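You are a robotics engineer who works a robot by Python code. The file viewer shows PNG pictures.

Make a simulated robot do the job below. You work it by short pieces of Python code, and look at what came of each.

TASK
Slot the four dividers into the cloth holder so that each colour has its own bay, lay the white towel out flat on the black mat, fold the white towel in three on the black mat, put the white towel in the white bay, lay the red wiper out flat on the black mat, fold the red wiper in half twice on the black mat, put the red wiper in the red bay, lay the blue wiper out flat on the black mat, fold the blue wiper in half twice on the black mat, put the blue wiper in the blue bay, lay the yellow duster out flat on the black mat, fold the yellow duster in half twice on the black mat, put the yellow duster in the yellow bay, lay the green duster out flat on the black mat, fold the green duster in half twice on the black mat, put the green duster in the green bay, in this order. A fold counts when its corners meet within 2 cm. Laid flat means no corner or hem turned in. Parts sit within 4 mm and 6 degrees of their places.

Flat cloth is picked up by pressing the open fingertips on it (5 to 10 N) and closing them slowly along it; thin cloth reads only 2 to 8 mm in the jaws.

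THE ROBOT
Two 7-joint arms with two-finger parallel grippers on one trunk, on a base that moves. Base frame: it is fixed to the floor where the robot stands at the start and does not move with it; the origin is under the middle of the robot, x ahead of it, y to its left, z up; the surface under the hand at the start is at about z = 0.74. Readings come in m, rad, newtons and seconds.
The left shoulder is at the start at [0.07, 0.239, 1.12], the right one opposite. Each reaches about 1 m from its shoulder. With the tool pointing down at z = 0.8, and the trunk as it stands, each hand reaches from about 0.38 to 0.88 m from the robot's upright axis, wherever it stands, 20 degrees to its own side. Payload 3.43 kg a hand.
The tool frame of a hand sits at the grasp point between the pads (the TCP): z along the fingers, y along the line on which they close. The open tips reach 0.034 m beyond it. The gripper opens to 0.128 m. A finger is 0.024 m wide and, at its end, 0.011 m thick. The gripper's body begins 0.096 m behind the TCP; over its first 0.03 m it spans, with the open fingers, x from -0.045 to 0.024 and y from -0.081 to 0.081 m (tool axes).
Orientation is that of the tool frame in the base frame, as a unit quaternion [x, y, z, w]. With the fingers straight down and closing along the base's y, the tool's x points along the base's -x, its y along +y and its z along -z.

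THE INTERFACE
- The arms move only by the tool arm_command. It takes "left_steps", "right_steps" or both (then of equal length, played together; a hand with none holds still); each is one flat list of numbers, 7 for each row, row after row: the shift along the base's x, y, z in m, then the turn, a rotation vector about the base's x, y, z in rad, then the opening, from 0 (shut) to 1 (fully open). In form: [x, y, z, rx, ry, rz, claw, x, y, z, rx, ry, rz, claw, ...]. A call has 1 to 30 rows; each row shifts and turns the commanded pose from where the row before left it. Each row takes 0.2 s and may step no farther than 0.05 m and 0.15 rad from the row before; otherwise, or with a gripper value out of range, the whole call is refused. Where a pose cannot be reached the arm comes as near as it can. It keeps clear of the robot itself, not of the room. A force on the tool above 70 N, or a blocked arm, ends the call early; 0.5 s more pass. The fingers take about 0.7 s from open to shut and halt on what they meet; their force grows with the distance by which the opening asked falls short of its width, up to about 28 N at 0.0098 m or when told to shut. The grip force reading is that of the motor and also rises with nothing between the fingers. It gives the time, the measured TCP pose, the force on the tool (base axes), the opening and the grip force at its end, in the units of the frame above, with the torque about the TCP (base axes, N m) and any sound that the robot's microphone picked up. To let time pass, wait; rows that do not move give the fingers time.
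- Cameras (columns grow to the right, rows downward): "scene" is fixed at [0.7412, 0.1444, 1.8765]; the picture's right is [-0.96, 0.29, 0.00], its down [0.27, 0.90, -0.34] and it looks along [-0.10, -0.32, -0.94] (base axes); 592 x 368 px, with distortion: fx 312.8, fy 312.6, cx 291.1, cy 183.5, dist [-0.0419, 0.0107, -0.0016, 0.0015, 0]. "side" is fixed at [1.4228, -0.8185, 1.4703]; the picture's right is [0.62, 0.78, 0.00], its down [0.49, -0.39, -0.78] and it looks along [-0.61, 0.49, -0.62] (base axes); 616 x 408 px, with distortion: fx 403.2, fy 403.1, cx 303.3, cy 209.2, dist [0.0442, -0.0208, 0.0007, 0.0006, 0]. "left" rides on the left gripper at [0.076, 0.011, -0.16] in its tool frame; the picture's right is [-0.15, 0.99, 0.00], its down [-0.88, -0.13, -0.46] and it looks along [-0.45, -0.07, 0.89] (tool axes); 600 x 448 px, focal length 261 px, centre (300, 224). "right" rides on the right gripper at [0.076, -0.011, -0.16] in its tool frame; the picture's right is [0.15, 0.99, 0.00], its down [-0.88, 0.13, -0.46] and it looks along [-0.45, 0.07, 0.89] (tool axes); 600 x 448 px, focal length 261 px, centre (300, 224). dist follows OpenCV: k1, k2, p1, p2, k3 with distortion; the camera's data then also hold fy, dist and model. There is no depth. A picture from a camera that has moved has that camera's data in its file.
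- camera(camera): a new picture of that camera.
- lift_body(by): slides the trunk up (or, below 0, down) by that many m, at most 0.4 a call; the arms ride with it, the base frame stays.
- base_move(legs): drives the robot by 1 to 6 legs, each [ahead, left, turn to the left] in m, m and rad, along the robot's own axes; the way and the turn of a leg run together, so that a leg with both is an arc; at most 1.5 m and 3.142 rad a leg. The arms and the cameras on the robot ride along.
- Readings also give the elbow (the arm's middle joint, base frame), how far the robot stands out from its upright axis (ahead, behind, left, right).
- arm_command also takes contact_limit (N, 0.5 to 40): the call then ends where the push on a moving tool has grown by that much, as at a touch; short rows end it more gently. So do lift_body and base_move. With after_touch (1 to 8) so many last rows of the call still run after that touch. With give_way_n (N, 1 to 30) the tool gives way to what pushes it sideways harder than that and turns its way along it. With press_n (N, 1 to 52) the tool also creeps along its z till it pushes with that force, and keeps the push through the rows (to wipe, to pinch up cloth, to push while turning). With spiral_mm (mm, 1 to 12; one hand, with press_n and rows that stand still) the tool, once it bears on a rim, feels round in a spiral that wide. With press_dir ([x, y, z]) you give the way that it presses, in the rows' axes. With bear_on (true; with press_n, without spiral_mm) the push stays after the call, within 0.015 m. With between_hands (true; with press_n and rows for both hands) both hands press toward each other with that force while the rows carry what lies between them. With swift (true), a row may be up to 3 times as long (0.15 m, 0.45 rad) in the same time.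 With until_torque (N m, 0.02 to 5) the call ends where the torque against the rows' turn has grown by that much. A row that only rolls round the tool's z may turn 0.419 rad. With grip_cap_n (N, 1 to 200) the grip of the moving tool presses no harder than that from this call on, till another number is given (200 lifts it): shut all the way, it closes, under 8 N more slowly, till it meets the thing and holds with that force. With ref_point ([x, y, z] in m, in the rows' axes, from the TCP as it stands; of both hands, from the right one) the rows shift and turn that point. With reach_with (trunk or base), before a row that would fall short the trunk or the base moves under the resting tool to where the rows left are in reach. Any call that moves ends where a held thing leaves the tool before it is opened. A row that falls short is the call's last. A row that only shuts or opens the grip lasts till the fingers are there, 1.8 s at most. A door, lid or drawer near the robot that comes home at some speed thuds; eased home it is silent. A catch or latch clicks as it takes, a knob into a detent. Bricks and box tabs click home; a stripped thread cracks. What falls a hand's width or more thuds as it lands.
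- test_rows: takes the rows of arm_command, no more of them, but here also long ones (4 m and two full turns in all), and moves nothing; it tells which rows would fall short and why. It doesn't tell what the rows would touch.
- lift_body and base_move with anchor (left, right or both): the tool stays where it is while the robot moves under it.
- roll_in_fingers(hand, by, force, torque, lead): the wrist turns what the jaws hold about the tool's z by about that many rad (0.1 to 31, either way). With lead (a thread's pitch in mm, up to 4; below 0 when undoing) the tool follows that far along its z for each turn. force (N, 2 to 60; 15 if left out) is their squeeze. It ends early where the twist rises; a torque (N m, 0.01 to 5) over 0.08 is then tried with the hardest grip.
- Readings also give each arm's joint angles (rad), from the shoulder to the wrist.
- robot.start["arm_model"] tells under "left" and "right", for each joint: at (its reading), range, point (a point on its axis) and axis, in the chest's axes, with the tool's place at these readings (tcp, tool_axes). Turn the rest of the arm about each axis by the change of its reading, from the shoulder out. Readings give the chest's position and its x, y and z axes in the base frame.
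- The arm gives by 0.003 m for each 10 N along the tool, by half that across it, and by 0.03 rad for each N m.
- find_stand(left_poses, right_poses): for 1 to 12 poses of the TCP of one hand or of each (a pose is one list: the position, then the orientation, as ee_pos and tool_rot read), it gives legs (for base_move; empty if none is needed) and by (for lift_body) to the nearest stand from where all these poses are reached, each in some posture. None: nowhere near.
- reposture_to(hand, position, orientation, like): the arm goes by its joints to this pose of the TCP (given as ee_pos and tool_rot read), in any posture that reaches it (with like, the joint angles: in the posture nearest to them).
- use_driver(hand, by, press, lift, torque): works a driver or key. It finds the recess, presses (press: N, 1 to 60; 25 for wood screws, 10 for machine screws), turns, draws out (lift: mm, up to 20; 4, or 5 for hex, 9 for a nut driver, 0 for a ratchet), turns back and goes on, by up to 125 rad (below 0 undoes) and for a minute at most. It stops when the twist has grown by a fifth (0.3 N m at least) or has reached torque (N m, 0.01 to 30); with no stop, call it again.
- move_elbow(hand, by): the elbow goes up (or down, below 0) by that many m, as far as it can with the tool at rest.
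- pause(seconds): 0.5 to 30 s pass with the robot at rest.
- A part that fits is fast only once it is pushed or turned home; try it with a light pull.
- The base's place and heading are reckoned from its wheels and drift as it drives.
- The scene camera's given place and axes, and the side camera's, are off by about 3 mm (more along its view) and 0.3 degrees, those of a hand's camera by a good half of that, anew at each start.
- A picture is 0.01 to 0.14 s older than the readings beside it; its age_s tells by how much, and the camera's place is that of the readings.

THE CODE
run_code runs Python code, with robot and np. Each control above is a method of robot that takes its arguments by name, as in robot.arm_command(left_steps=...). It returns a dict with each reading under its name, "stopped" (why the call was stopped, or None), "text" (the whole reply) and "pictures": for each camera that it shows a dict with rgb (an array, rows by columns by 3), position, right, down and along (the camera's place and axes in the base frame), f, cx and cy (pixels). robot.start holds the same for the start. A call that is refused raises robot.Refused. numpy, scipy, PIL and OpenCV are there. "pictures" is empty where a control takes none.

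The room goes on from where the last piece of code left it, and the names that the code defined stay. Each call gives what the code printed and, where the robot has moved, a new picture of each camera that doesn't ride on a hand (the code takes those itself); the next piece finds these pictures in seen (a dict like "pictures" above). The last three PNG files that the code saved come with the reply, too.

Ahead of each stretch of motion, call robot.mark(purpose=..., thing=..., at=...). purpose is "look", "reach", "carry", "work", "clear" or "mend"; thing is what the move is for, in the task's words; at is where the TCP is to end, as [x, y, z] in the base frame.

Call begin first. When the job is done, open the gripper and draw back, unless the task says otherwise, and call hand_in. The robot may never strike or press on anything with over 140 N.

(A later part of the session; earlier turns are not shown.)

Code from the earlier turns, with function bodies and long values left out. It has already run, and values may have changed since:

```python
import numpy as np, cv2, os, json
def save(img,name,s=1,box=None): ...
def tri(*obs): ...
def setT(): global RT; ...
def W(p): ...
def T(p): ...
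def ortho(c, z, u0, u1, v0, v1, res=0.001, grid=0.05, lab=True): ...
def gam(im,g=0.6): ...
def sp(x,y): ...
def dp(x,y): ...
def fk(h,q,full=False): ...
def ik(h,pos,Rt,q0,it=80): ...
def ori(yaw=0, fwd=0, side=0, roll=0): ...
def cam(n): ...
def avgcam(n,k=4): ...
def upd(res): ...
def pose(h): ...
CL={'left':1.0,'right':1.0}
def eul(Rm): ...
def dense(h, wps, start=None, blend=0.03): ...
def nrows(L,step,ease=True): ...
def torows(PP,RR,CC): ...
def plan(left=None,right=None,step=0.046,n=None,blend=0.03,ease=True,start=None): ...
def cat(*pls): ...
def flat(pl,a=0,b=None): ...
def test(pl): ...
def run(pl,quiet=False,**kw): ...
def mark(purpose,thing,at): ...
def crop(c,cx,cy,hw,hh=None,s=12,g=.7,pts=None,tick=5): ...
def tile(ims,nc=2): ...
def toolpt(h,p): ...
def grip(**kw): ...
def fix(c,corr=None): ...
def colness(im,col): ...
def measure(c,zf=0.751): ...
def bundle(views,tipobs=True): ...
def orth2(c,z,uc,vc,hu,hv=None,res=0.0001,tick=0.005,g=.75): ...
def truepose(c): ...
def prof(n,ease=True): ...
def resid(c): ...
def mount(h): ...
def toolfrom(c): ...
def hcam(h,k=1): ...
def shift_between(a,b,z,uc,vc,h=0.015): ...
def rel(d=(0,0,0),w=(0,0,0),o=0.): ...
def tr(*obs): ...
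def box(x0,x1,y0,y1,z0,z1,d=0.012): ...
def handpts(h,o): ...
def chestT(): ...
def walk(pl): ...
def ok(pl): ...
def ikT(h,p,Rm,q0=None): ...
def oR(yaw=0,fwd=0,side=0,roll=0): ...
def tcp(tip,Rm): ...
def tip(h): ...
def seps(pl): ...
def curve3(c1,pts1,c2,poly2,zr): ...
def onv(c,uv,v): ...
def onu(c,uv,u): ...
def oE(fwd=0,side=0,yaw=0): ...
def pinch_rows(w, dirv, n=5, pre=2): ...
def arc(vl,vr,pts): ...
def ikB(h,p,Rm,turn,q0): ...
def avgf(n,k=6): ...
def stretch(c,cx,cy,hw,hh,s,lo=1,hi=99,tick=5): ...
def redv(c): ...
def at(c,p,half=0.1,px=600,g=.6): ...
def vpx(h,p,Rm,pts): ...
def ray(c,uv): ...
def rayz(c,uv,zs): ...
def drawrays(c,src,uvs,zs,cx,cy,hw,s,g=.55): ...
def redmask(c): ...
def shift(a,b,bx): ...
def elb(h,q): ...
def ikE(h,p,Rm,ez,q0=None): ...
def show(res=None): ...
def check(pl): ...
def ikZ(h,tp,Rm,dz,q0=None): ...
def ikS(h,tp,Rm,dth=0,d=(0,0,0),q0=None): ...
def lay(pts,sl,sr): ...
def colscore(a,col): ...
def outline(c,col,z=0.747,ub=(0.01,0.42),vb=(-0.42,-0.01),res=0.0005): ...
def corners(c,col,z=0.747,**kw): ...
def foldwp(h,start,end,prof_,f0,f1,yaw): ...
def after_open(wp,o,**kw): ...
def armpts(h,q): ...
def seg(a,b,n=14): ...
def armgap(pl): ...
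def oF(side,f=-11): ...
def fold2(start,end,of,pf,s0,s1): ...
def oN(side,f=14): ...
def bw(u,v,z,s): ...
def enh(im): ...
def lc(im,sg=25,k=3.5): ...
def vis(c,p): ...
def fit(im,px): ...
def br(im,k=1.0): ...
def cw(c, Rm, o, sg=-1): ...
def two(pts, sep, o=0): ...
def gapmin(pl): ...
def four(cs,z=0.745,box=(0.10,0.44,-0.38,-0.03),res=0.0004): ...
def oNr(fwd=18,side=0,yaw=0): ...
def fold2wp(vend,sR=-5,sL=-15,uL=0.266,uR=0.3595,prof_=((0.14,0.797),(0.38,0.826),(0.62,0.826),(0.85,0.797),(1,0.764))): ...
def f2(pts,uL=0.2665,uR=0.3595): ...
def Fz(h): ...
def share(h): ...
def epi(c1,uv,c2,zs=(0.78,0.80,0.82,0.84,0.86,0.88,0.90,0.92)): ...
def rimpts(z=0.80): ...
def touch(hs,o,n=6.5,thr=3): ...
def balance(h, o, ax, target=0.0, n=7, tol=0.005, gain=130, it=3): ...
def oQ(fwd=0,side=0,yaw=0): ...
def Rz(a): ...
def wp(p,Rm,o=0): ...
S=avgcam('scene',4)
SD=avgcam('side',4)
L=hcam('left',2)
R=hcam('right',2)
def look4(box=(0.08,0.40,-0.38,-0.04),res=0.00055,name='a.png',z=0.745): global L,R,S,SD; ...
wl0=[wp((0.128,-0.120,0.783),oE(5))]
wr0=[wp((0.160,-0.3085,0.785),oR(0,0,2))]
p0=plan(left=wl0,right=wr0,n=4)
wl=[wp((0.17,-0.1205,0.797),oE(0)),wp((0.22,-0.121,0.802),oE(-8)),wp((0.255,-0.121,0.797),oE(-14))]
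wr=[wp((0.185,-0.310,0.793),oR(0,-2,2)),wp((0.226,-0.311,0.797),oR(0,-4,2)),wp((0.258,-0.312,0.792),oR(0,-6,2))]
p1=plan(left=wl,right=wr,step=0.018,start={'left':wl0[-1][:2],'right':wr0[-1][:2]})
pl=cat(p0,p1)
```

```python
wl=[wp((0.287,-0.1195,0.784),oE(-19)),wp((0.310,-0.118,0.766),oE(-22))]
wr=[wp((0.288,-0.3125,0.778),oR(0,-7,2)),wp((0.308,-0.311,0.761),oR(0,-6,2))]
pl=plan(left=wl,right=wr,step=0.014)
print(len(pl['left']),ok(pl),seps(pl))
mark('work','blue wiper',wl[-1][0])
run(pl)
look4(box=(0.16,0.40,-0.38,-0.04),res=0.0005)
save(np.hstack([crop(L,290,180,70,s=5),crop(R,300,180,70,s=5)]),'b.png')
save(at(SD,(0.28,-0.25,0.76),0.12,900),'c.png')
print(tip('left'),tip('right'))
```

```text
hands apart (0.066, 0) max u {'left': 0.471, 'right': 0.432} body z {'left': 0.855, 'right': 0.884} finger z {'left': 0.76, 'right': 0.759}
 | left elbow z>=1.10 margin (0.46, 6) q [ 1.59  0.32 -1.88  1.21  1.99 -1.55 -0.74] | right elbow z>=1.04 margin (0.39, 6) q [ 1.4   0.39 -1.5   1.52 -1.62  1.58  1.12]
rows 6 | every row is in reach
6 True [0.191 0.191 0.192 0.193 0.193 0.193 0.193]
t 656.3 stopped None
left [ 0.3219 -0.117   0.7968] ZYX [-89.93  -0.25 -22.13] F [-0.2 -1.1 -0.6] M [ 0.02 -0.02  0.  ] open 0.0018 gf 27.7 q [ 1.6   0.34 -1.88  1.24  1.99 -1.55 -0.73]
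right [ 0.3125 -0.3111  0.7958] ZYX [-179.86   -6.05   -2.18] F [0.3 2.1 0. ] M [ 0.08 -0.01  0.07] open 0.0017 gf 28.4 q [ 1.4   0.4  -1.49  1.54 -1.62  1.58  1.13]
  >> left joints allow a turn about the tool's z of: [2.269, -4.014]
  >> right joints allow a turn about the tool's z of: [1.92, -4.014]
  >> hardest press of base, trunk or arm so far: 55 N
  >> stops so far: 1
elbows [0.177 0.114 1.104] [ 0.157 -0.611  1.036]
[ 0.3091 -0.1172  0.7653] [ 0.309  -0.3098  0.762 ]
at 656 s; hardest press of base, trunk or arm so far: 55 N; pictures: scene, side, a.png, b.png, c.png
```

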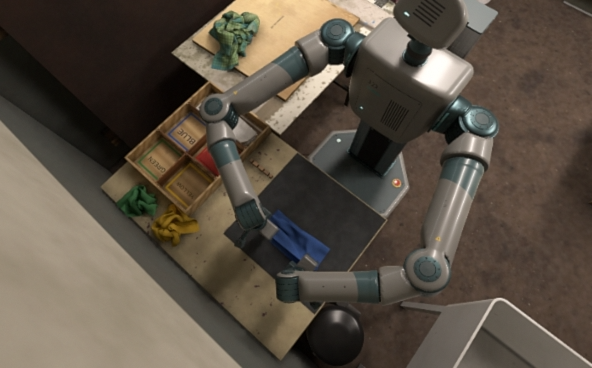

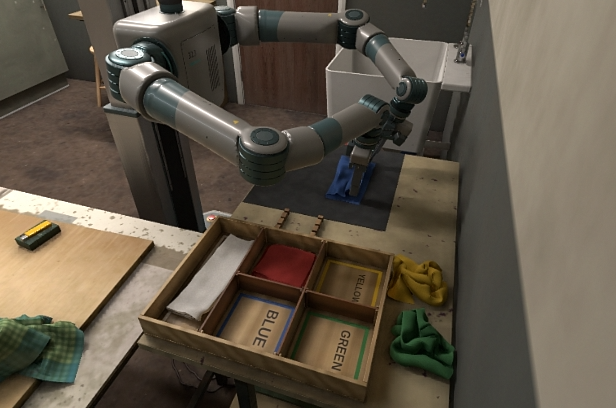

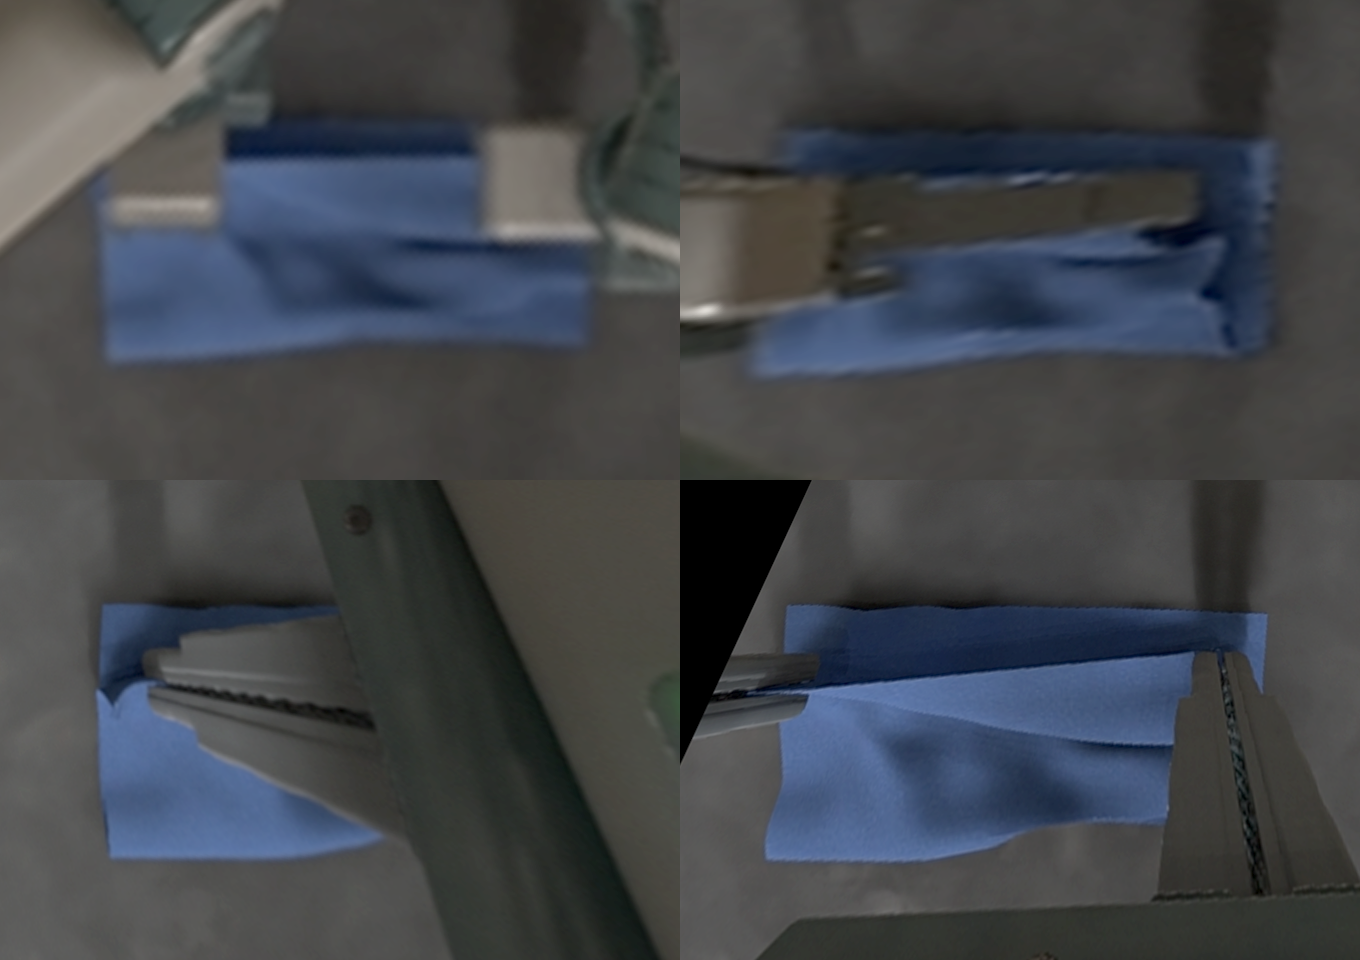

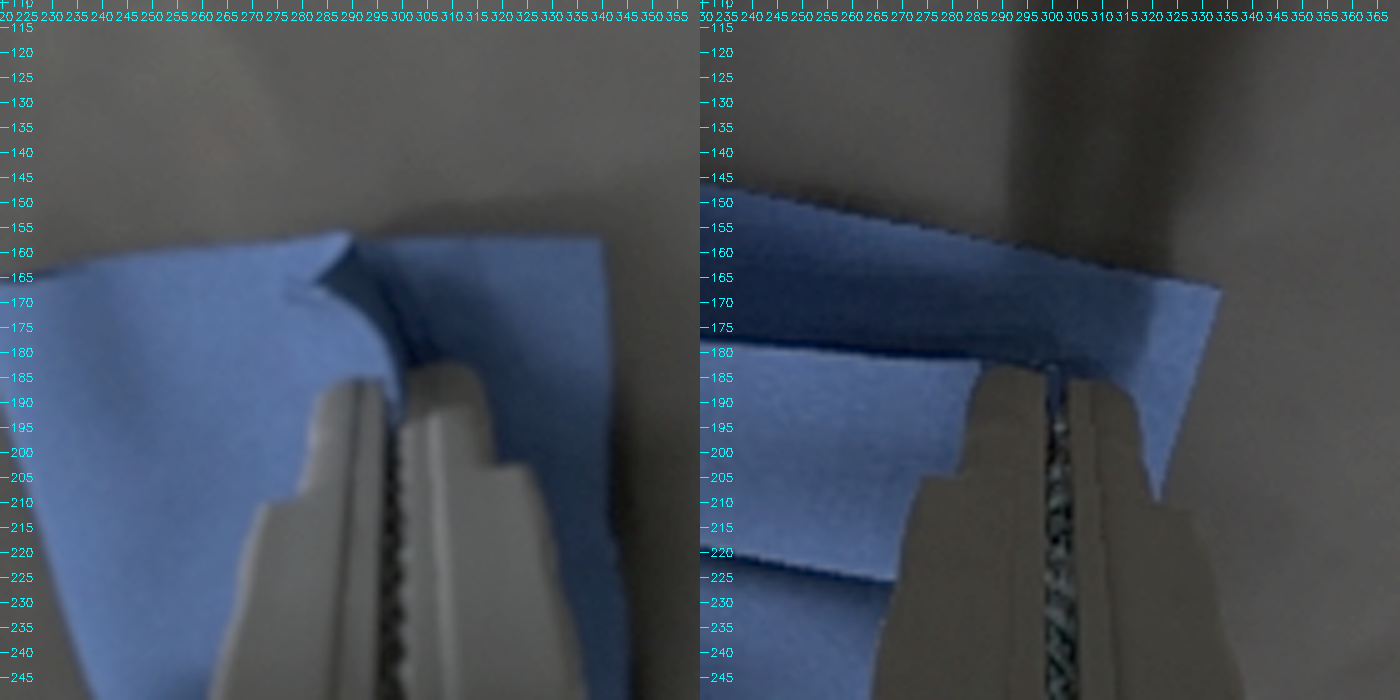

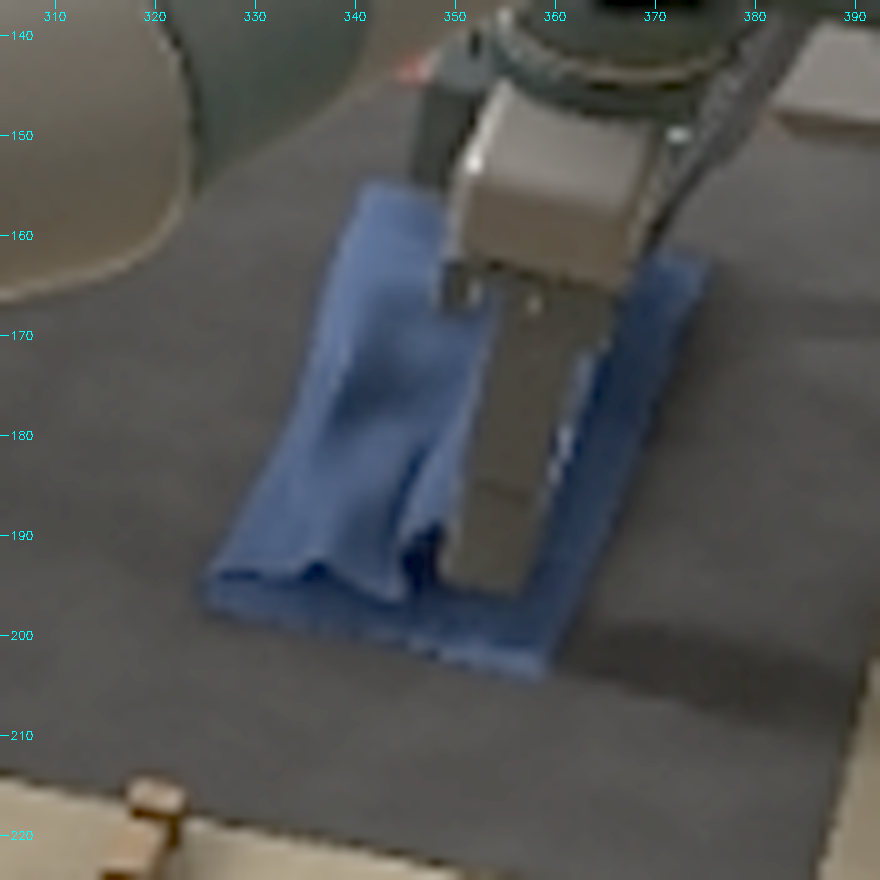

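```python
wl=[wp((0.319,-0.118,0.756),oE(-24))]
wr=[wp((0.320,-0.3115,0.7535),oR(0,-3,2))]
p0=plan(left=wl,right=wr,n=3)
op={'left':[rel(o=0.012),rel((0.003,0,0.002),o=0.022)],'right':[rel(o=0.010),rel((0,-0.002,0.002),o=0.018)]}
CLs=dict(CL); CL['left']=0.022/0.128; CL['right']=0.018/0.128
sl=(wl[-1][0]+[0.003,0,0.002],wl[-1][1]); sr=(wr[-1][0]+[0,-0.002,0.002],wr[-1][1])
p2=plan(left=[wp((0.332,-0.118,0.775),oE(-20),0.024),wp((0.335,-0.105,0.80),oE(-12),0.012)],right=[wp((0.321,-0.316,0.775),oR(0,-2,1),0.02),wp((0.30,-0.295,0.80),oR(0,0,0),0.05)],step=0.02,start={'left':sl,'right':sr})
CL.update(CLs)
pl=cat(p0,op,{'left':[rel(o=0.022)],'right':[rel(o=0.018)]},p2)
print(len(pl['left']),ok(pl))
```

```text
hands apart (0.062, 11) max u {'left': 0.492, 'right': 0.433} body z {'left': 0.841, 'right': 0.879} finger z {'left': 0.747, 'right': 0.752}
 | right elbow z>=1.03 margin (0.4, 6) q [ 1.46  0.38 -1.5   1.65 -1.67  1.61  1.25] | left elbow z>=1.09 margin (0.41, 6) q [ 1.68  0.39 -1.88  1.35  1.9  -1.46 -0.67]
rows 11 | every row is in reach
11 True
at 656 s; hardest press of base, trunk or arm so far: 55 N; pictures: scene, side
```

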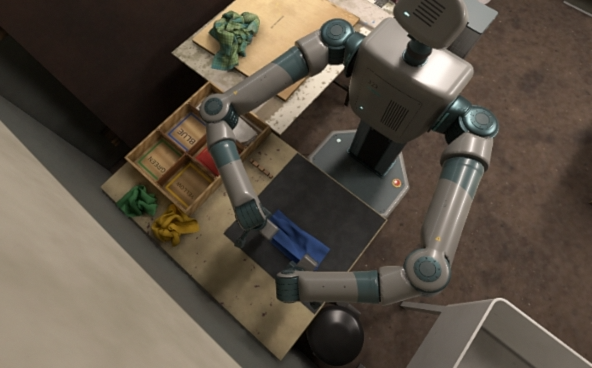

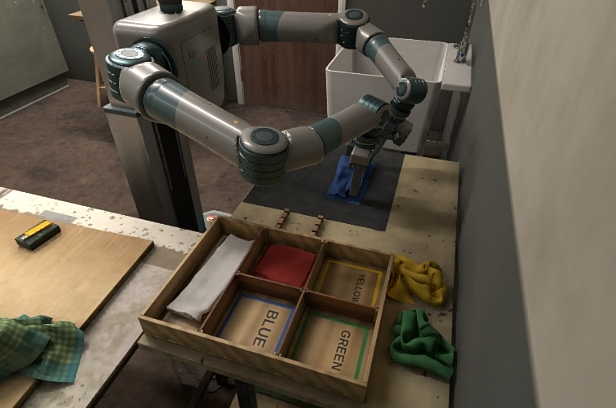

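```python
CLs=dict(CL); CL['left']=0.022/0.128; CL['right']=0.018/0.128
p2=plan(left=[wp((0.332,-0.118,0.775),oE(-20),0.024),wp((0.335,-0.105,0.80),oE(-12),0.024)],right=[wp((0.321,-0.316,0.775),oR(0,-2,1),0.02),wp((0.30,-0.295,0.80),oR(0,0,0),0.04)],step=0.02,start={'left':sl,'right':sr})
CL.update(CLs)
mark('work','blue wiper',wl[-1][0]); run(p0,quiet=True)
mark('clear','blue wiper',tcp((0.335,-0.105,0.80),oE(-12)))
run(cat(op,{'left':[rel(o=0.022)],'right':[rel(o=0.018)]},p2))
look4(box=(0.16,0.40,-0.38,-0.04),res=0.0005)
save(np.hstack([crop(L,290,200,90,s=4),crop(R,270,200,90,s=4)]),'b.png')
save(at(SD,(0.28,-0.25,0.76),0.12,900),'c.png')
```

```text
t 659.8 stopped None
left [ 0.3415 -0.1036  0.8355] ZYX [-89.95   0.2  -12.23] F [-1.  -0.6  0. ] M [-0.01 -0.01 -0.01] open 0.0238 gf 0.1 q [ 1.7   0.39 -1.89  1.37  1.92 -1.46 -0.66]
right [ 0.2996 -0.2953  0.8338] ZYX [179.74  -0.08  -0.14] F [-0.4 -0.1 -0.1] M [-0.01 -0.04  0.03] open 0.0405 gf 0.0 q [ 1.46  0.39 -1.49  1.67 -1.67  1.62  1.27]
  >> left joints allow a turn about the tool's z of: [2.269, -3.84]
  >> right joints allow a turn about the tool's z of: [1.745, -4.189]
  >> hardest press of base, trunk or arm so far: 55 N
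  >> stops so far: 1
elbows [0.167 0.139 1.146] [ 0.16  -0.609  1.057]
at 660 s; hardest press of base, trunk or arm so far: 55 N; pictures: scene, side, a.png, b.png, c.png
```

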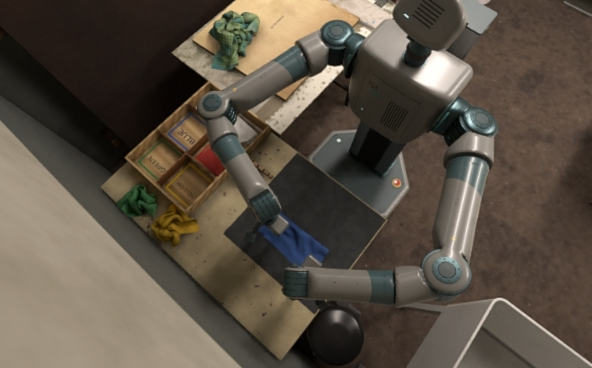

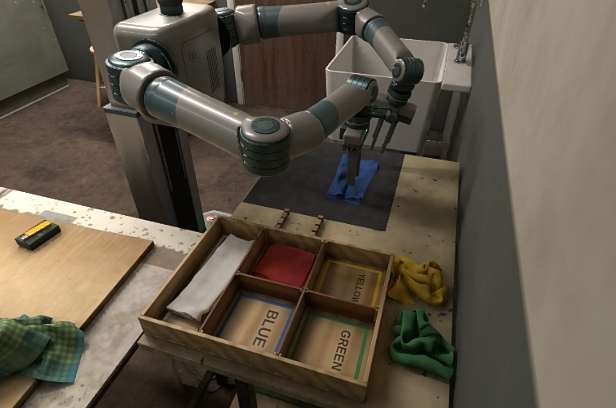

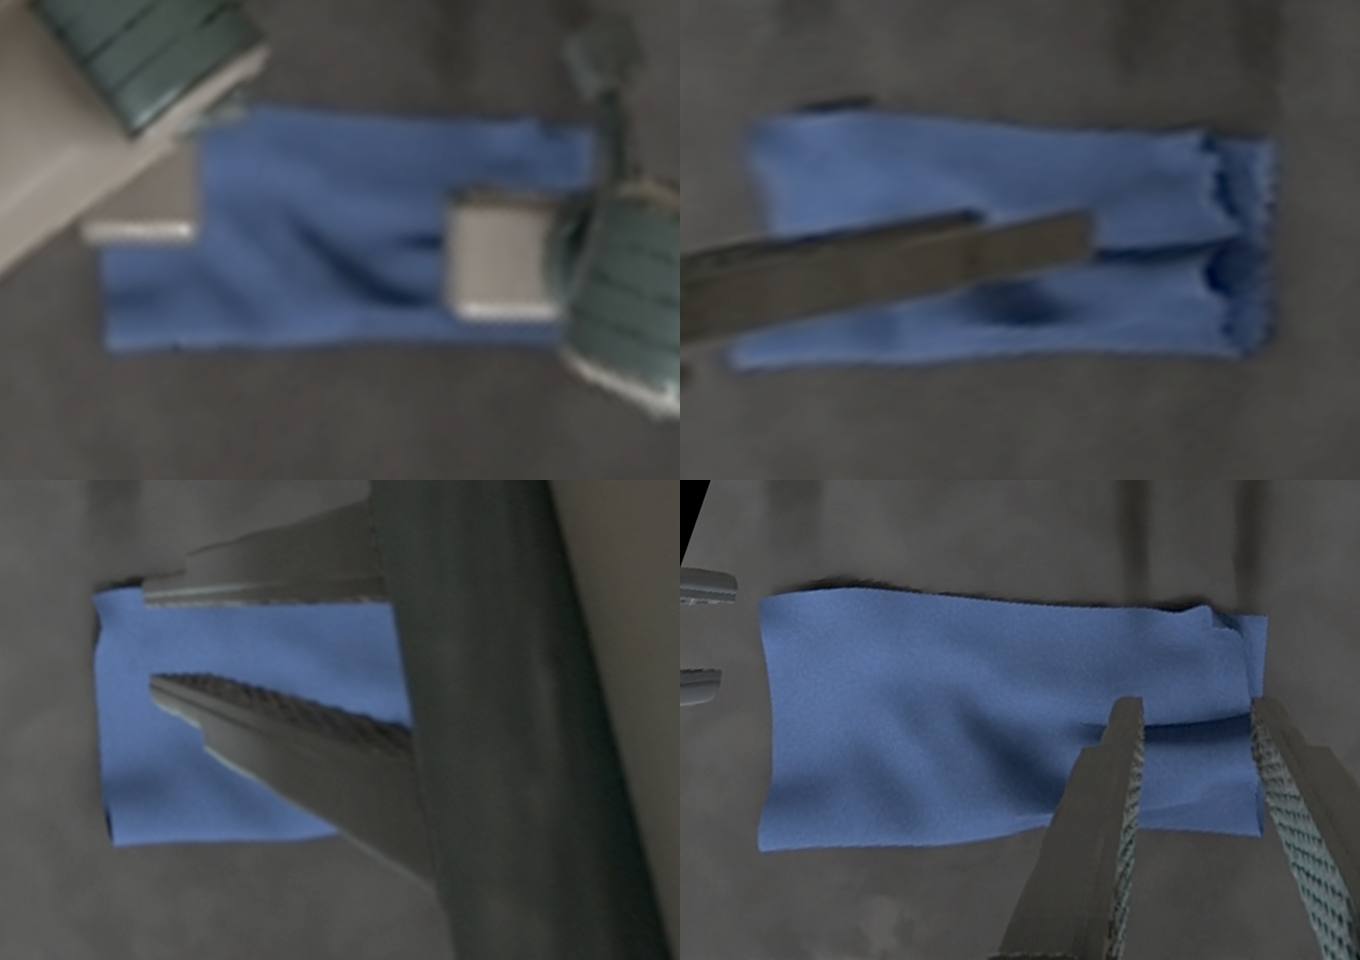

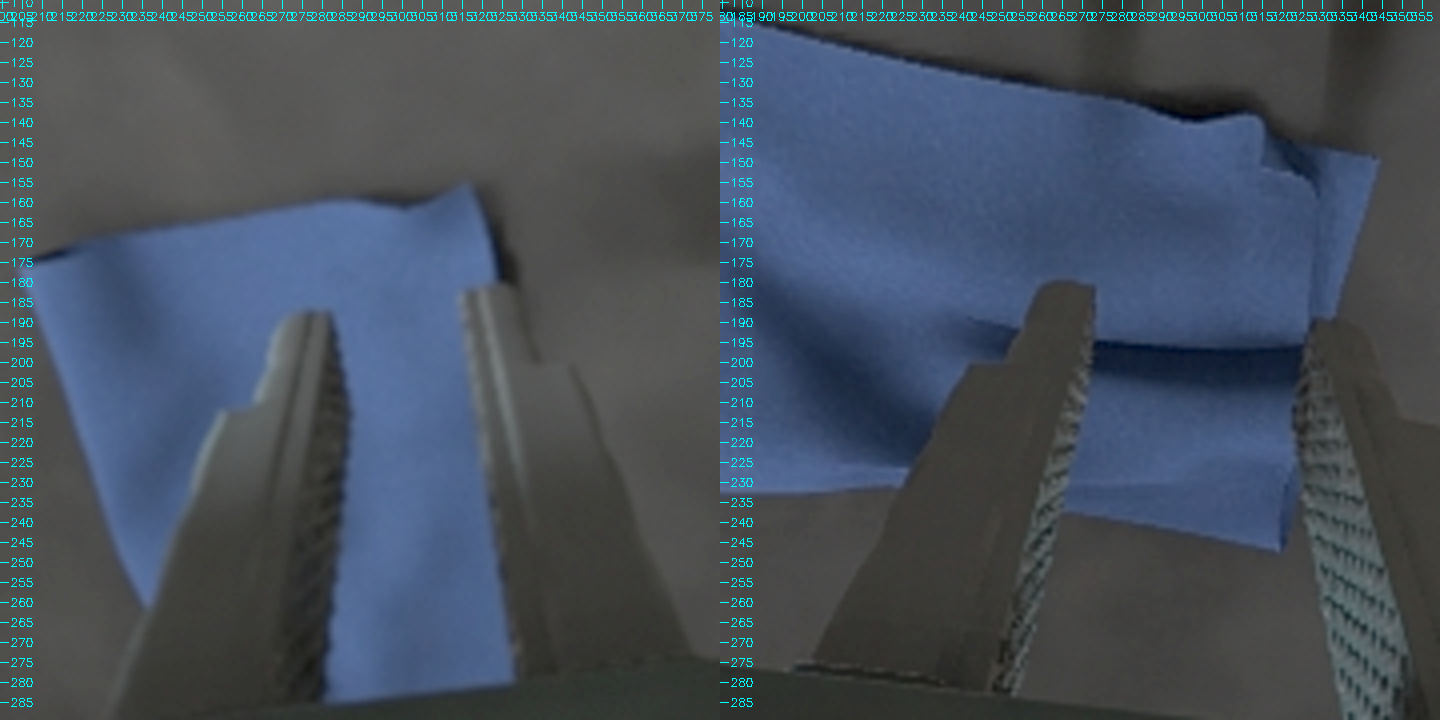

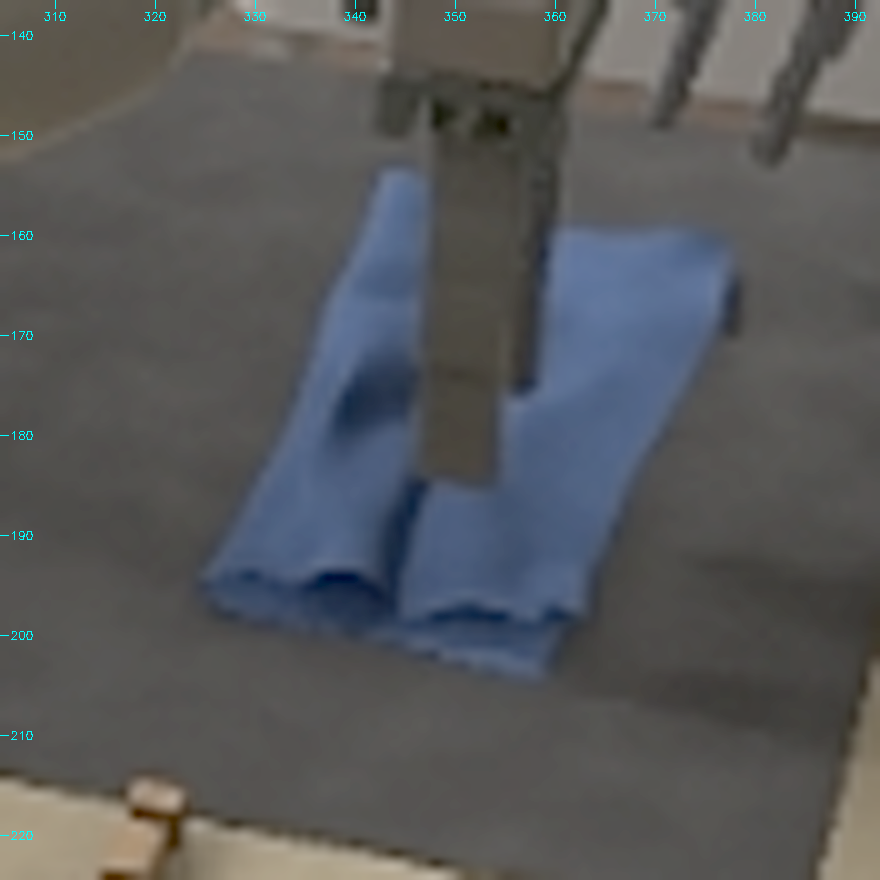

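```python
Rs=oR(0,-20,0)
wr=[wp((0.252,-0.270,0.782),Rs,0.075),wp((0.2425,-0.268,0.7545),Rs,0.075)]
wl=[wp((0.26,-0.085,0.83),ori(0,8,0,-45),0.027),wp((0.22,-0.07,0.83),oNr(20,0),0.027)]
pl=plan(left=wl,right=wr,step=0.04)
print(len(pl['left']),ok(pl),gapmin(pl),armgap(pl).min())
```

```text
hands apart (0.042, 6) max u {'left': 0.459, 'right': 0.423} body z {'left': 0.912, 'right': 0.866} finger z {'left': 0.797, 'right': 0.75}
 | left elbow z>=1.14 margin (0.19, 4) q [ 1.89  0.67 -2.01  2.32  1.22 -1.26  1.72] | right elbow z>=1.02 margin (0.28, 6) q [ 1.36  0.28 -1.49  1.45 -1.45  1.7   1.18]
rows 16 | every row is in reach
16 True 0.041515704993811506 0.197
at 660 s; hardest press of base, trunk or arm so far: 55 N; pictures: scene, side
```

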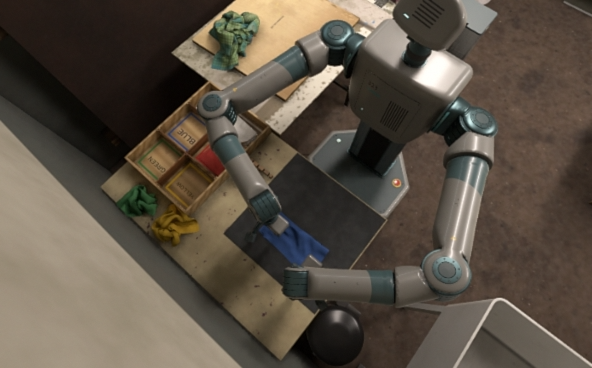

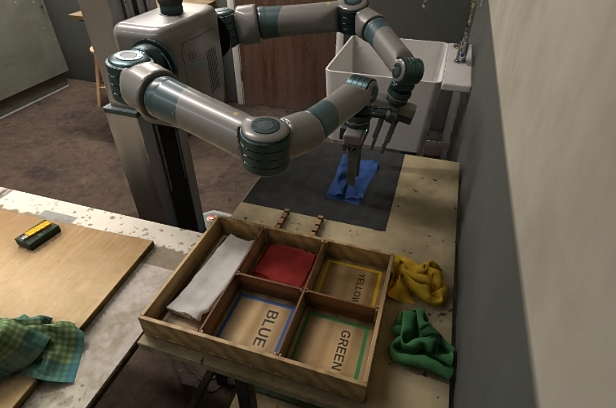

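```python
mark('mend','blue wiper',wr[-1][0])
run(pl,quiet=True)
touch(['right'],0.075,n=4,thr=2)
look4(box=(0.16,0.40,-0.38,-0.04),res=0.0005)
```

```text
right {'F': array([ 1. , -0.3,  3.5]), 'du': np.float64(0.005), 'dv': np.float64(-0.0298)} [ 0.2419 -0.2682  0.7477]
at 666 s; hardest press of base, trunk or arm so far: 55 N; pictures: scene, side, a.png
```

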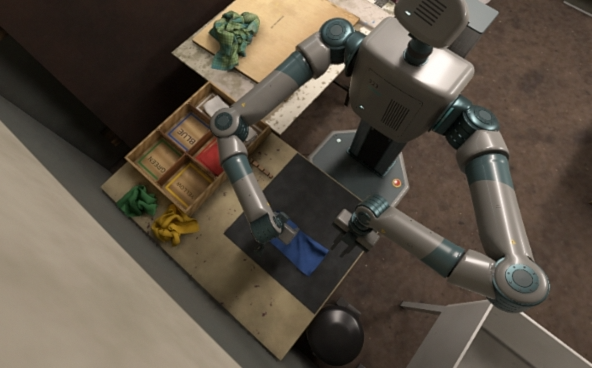

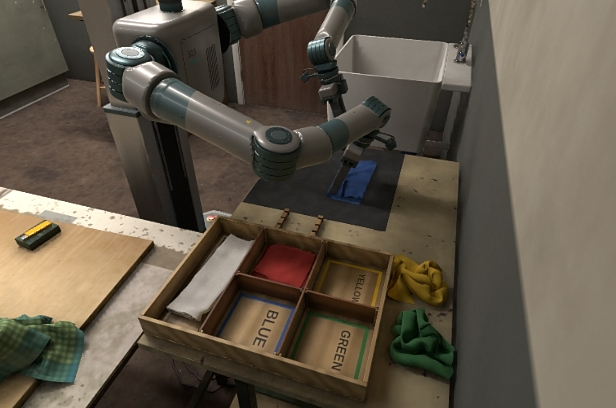

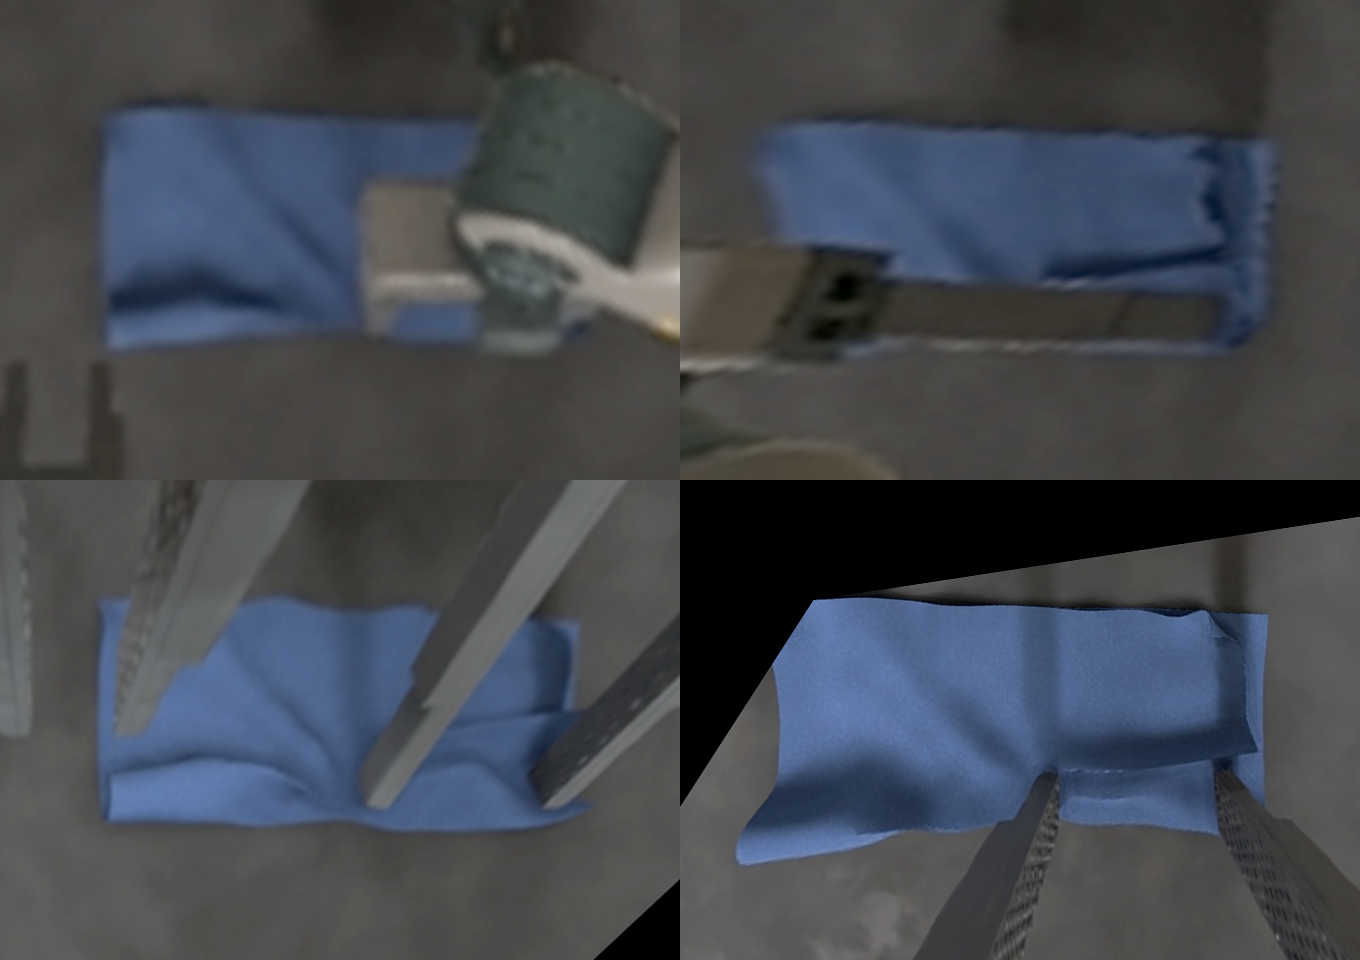

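```python
mark('mend','blue wiper',pose('right')[0]+[-0.015,0,0])
run({'right':[rel((0,0,0),(-0.35,0,0),0.075)]+[rel((-0.00375,0,0),(0,0,0),0.075)]*4},quiet=True,press_n=4,press_dir=[0,0,-1])
print(share('right'),tip('right'))
look4(box=(0.16,0.40,-0.38,-0.04),res=0.0005)
```

```text
{'F': array([2.3, 0.8, 6.1]), 'du': np.float64(0.0176), 'dv': np.float64(0.0059)} [ 0.2296 -0.269   0.7486]
at 667 s; hardest press of base, trunk or arm so far: 55 N; pictures: scene, side, a.png
```

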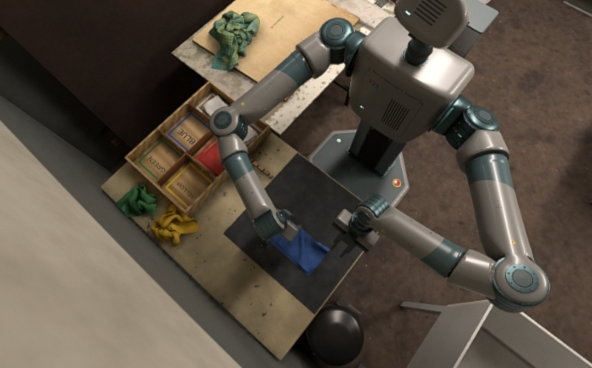

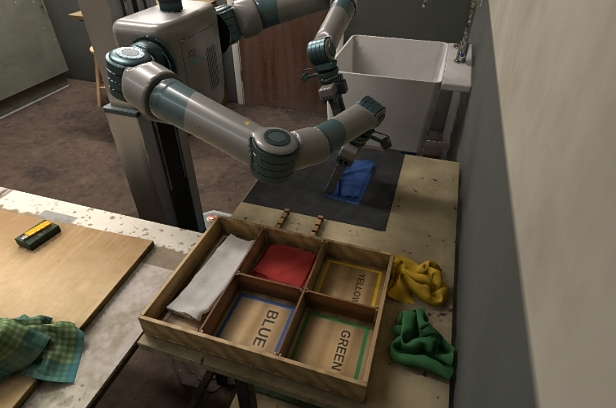

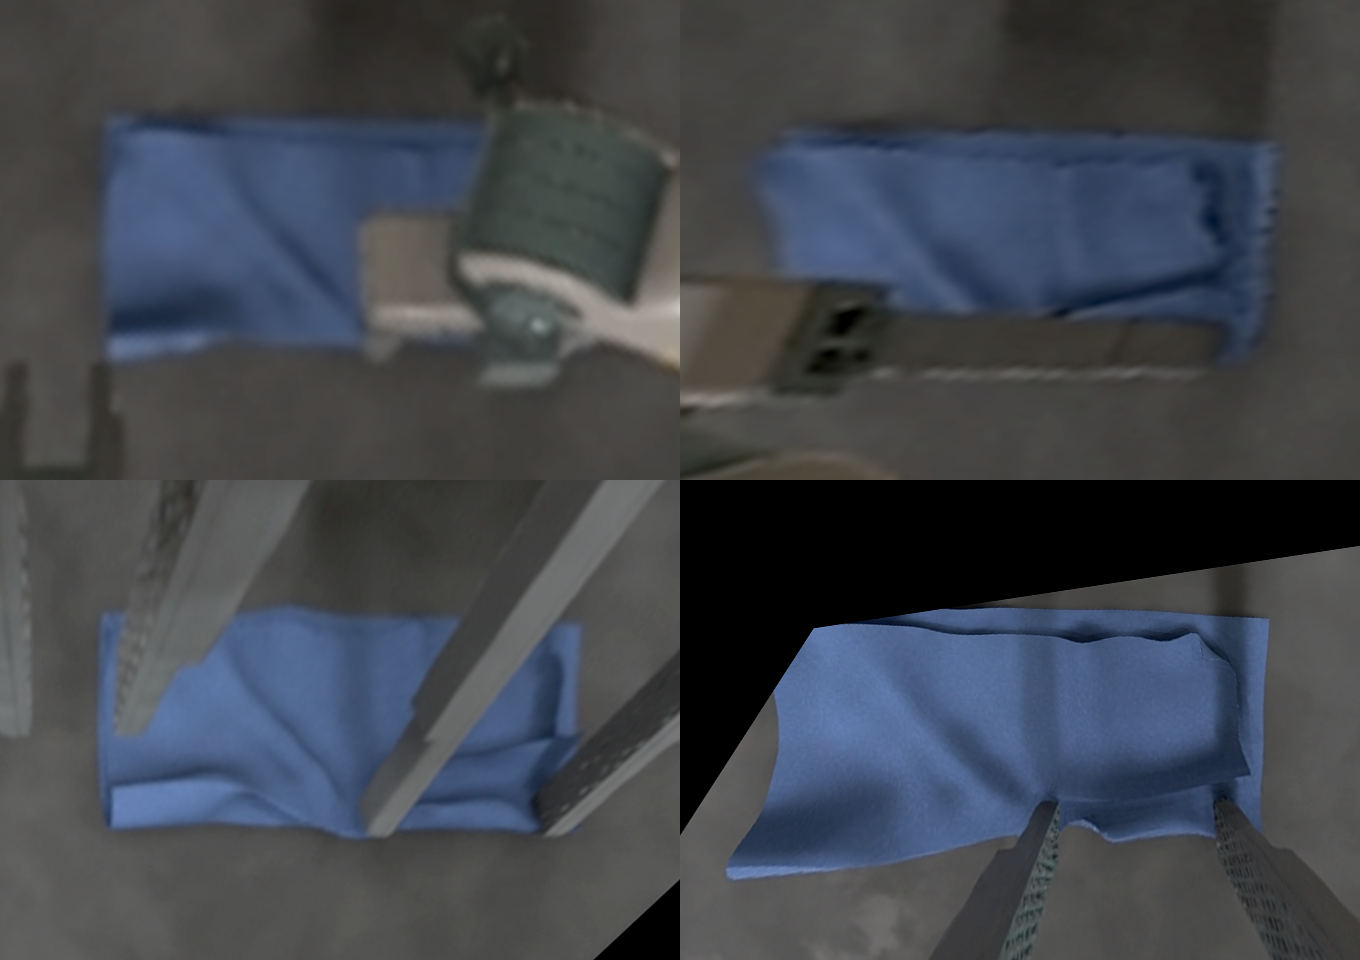

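```python
save(at(SD,(0.28,-0.25,0.76),0.12,900),'c.png')
save(at(L,(0.27,-0.22,0.75),0.14,1000),'a.png')
save(at(R,(0.28,-0.26,0.75),0.10,1000),'b.png')
```

```text
at 667 s; hardest press of base, trunk or arm so far: 55 N; pictures: c.png, a.png, b.png
```

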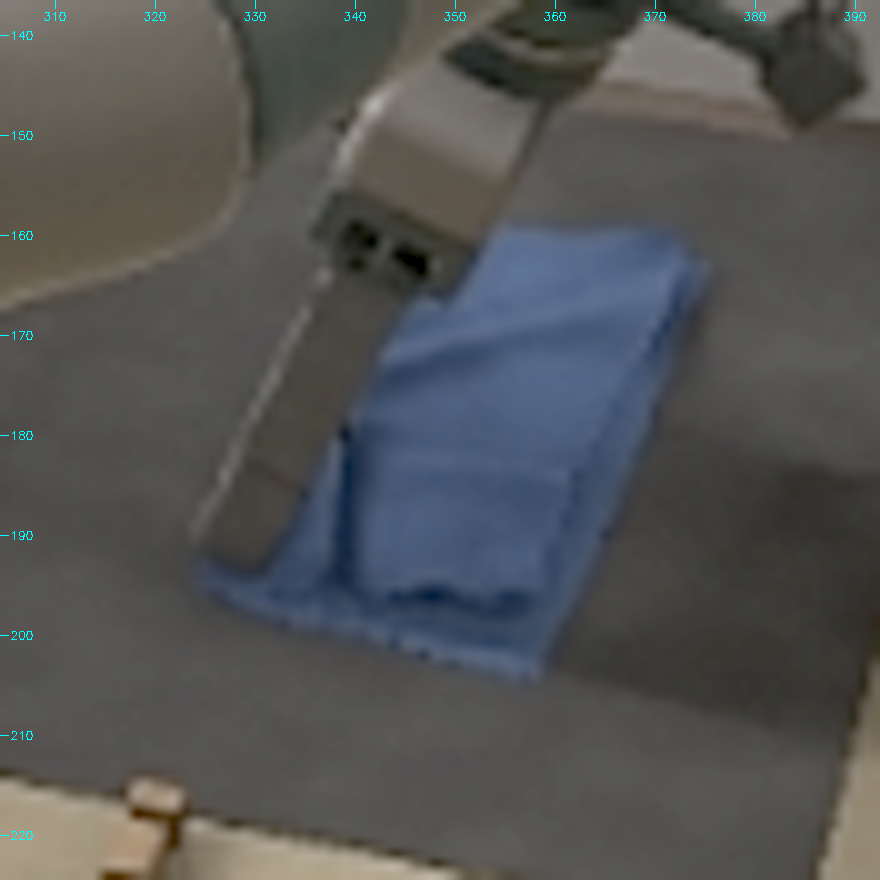

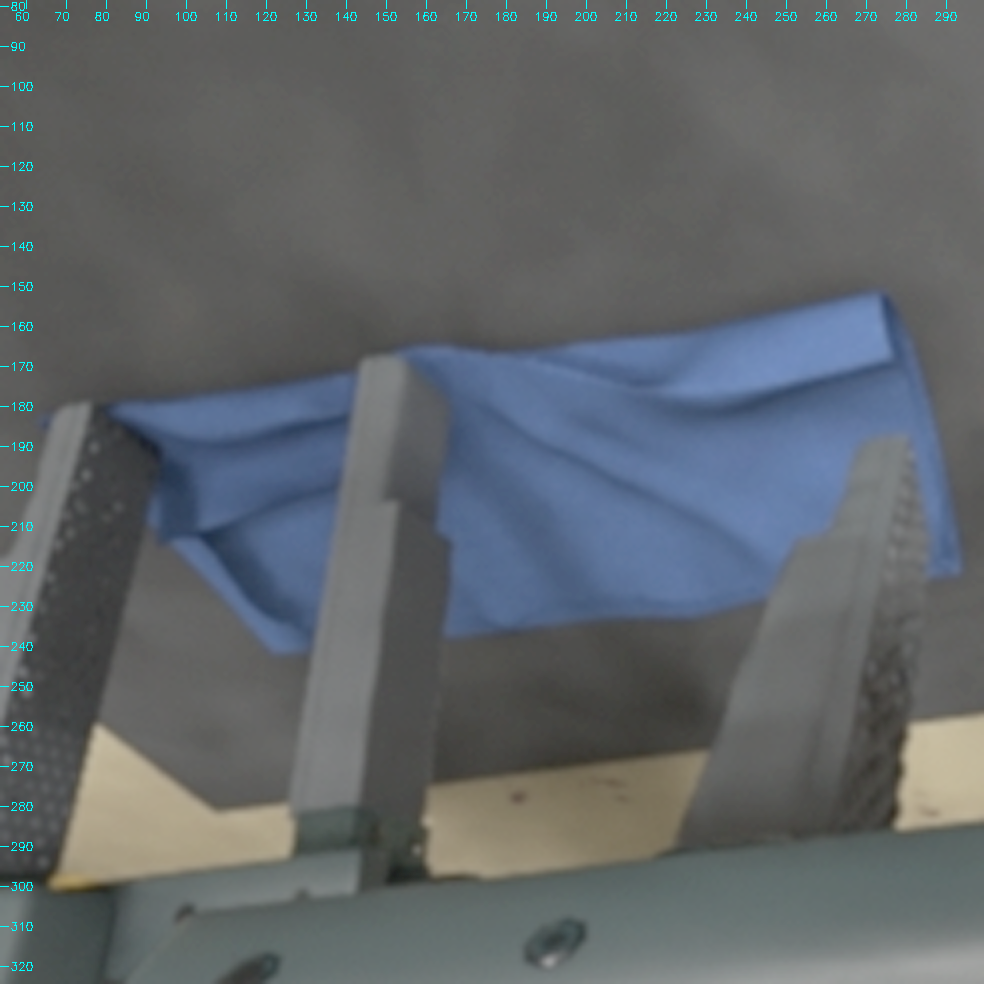

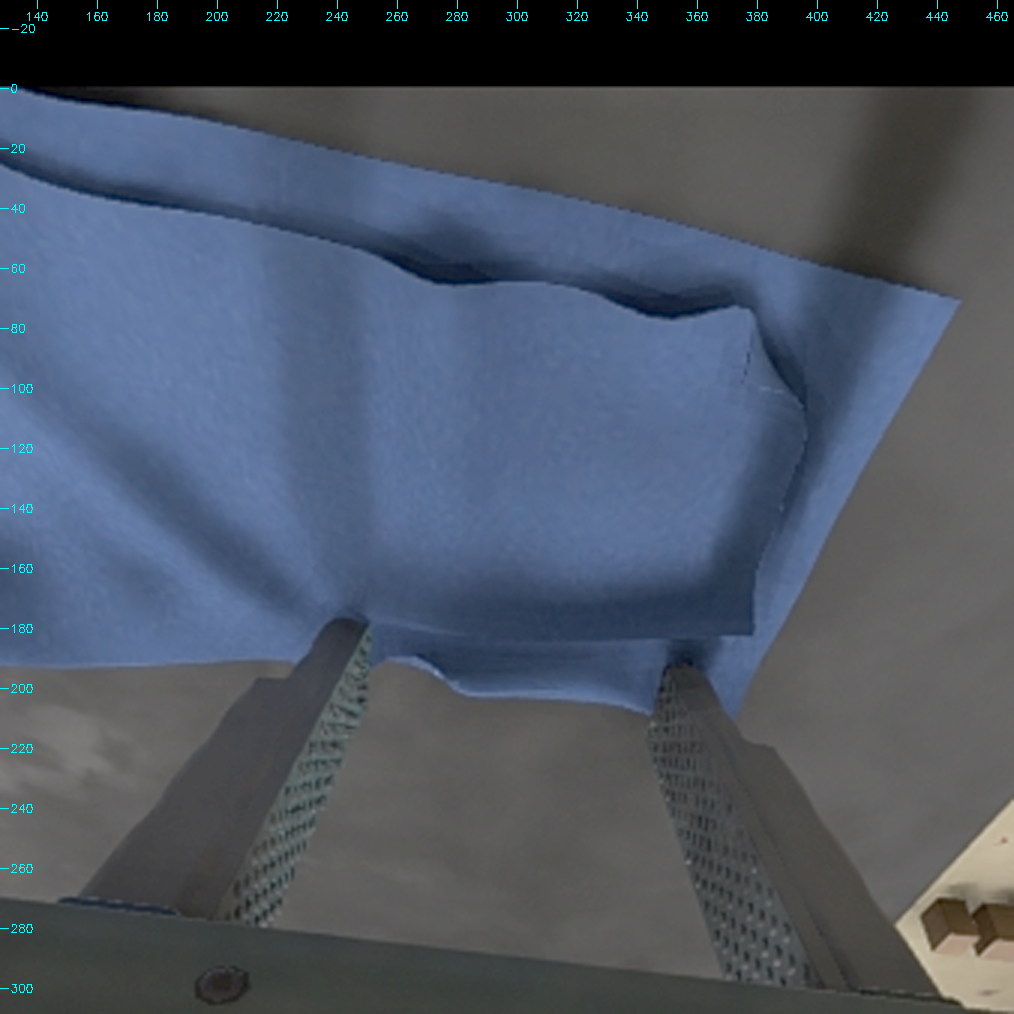

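```python
wr=[wp((0.230,-0.270,0.775),Rs,0.075),wp((0.27,-0.30,0.80),oR(0,-8,0),0.055),wp((0.305,-0.325,0.795),oR(0,0,0),0.042)]
pl=plan(right=wr,step=0.03)
print(len(pl['right']),ok(pl))
mark('reach','blue wiper',wr[-1][0])
run(pl,quiet=True)
look4(box=(0.16,0.40,-0.38,-0.04),res=0.0005)
save(at(SD,(0.28,-0.25,0.76),0.12,900),'c.png')
save(at(R,(0.28,-0.28,0.75),0.10,1000),'b.png')
```

```text
hands apart (0.048, 1) max u {'left': 0.233, 'right': 0.405} body z {'left': 0.941, 'right': 0.86} finger z {'left': 0.825, 'right': 0.744}
 | right elbow z>=1.02 margin (0.31, 6) q [ 1.44  0.44 -1.49  1.66 -1.68  1.6   1.21]
rows 6 | every row is in reach
6 True
at 669 s; hardest press of base, trunk or arm so far: 55 N; pictures: scene, side, a.png, c.png, b.png
```

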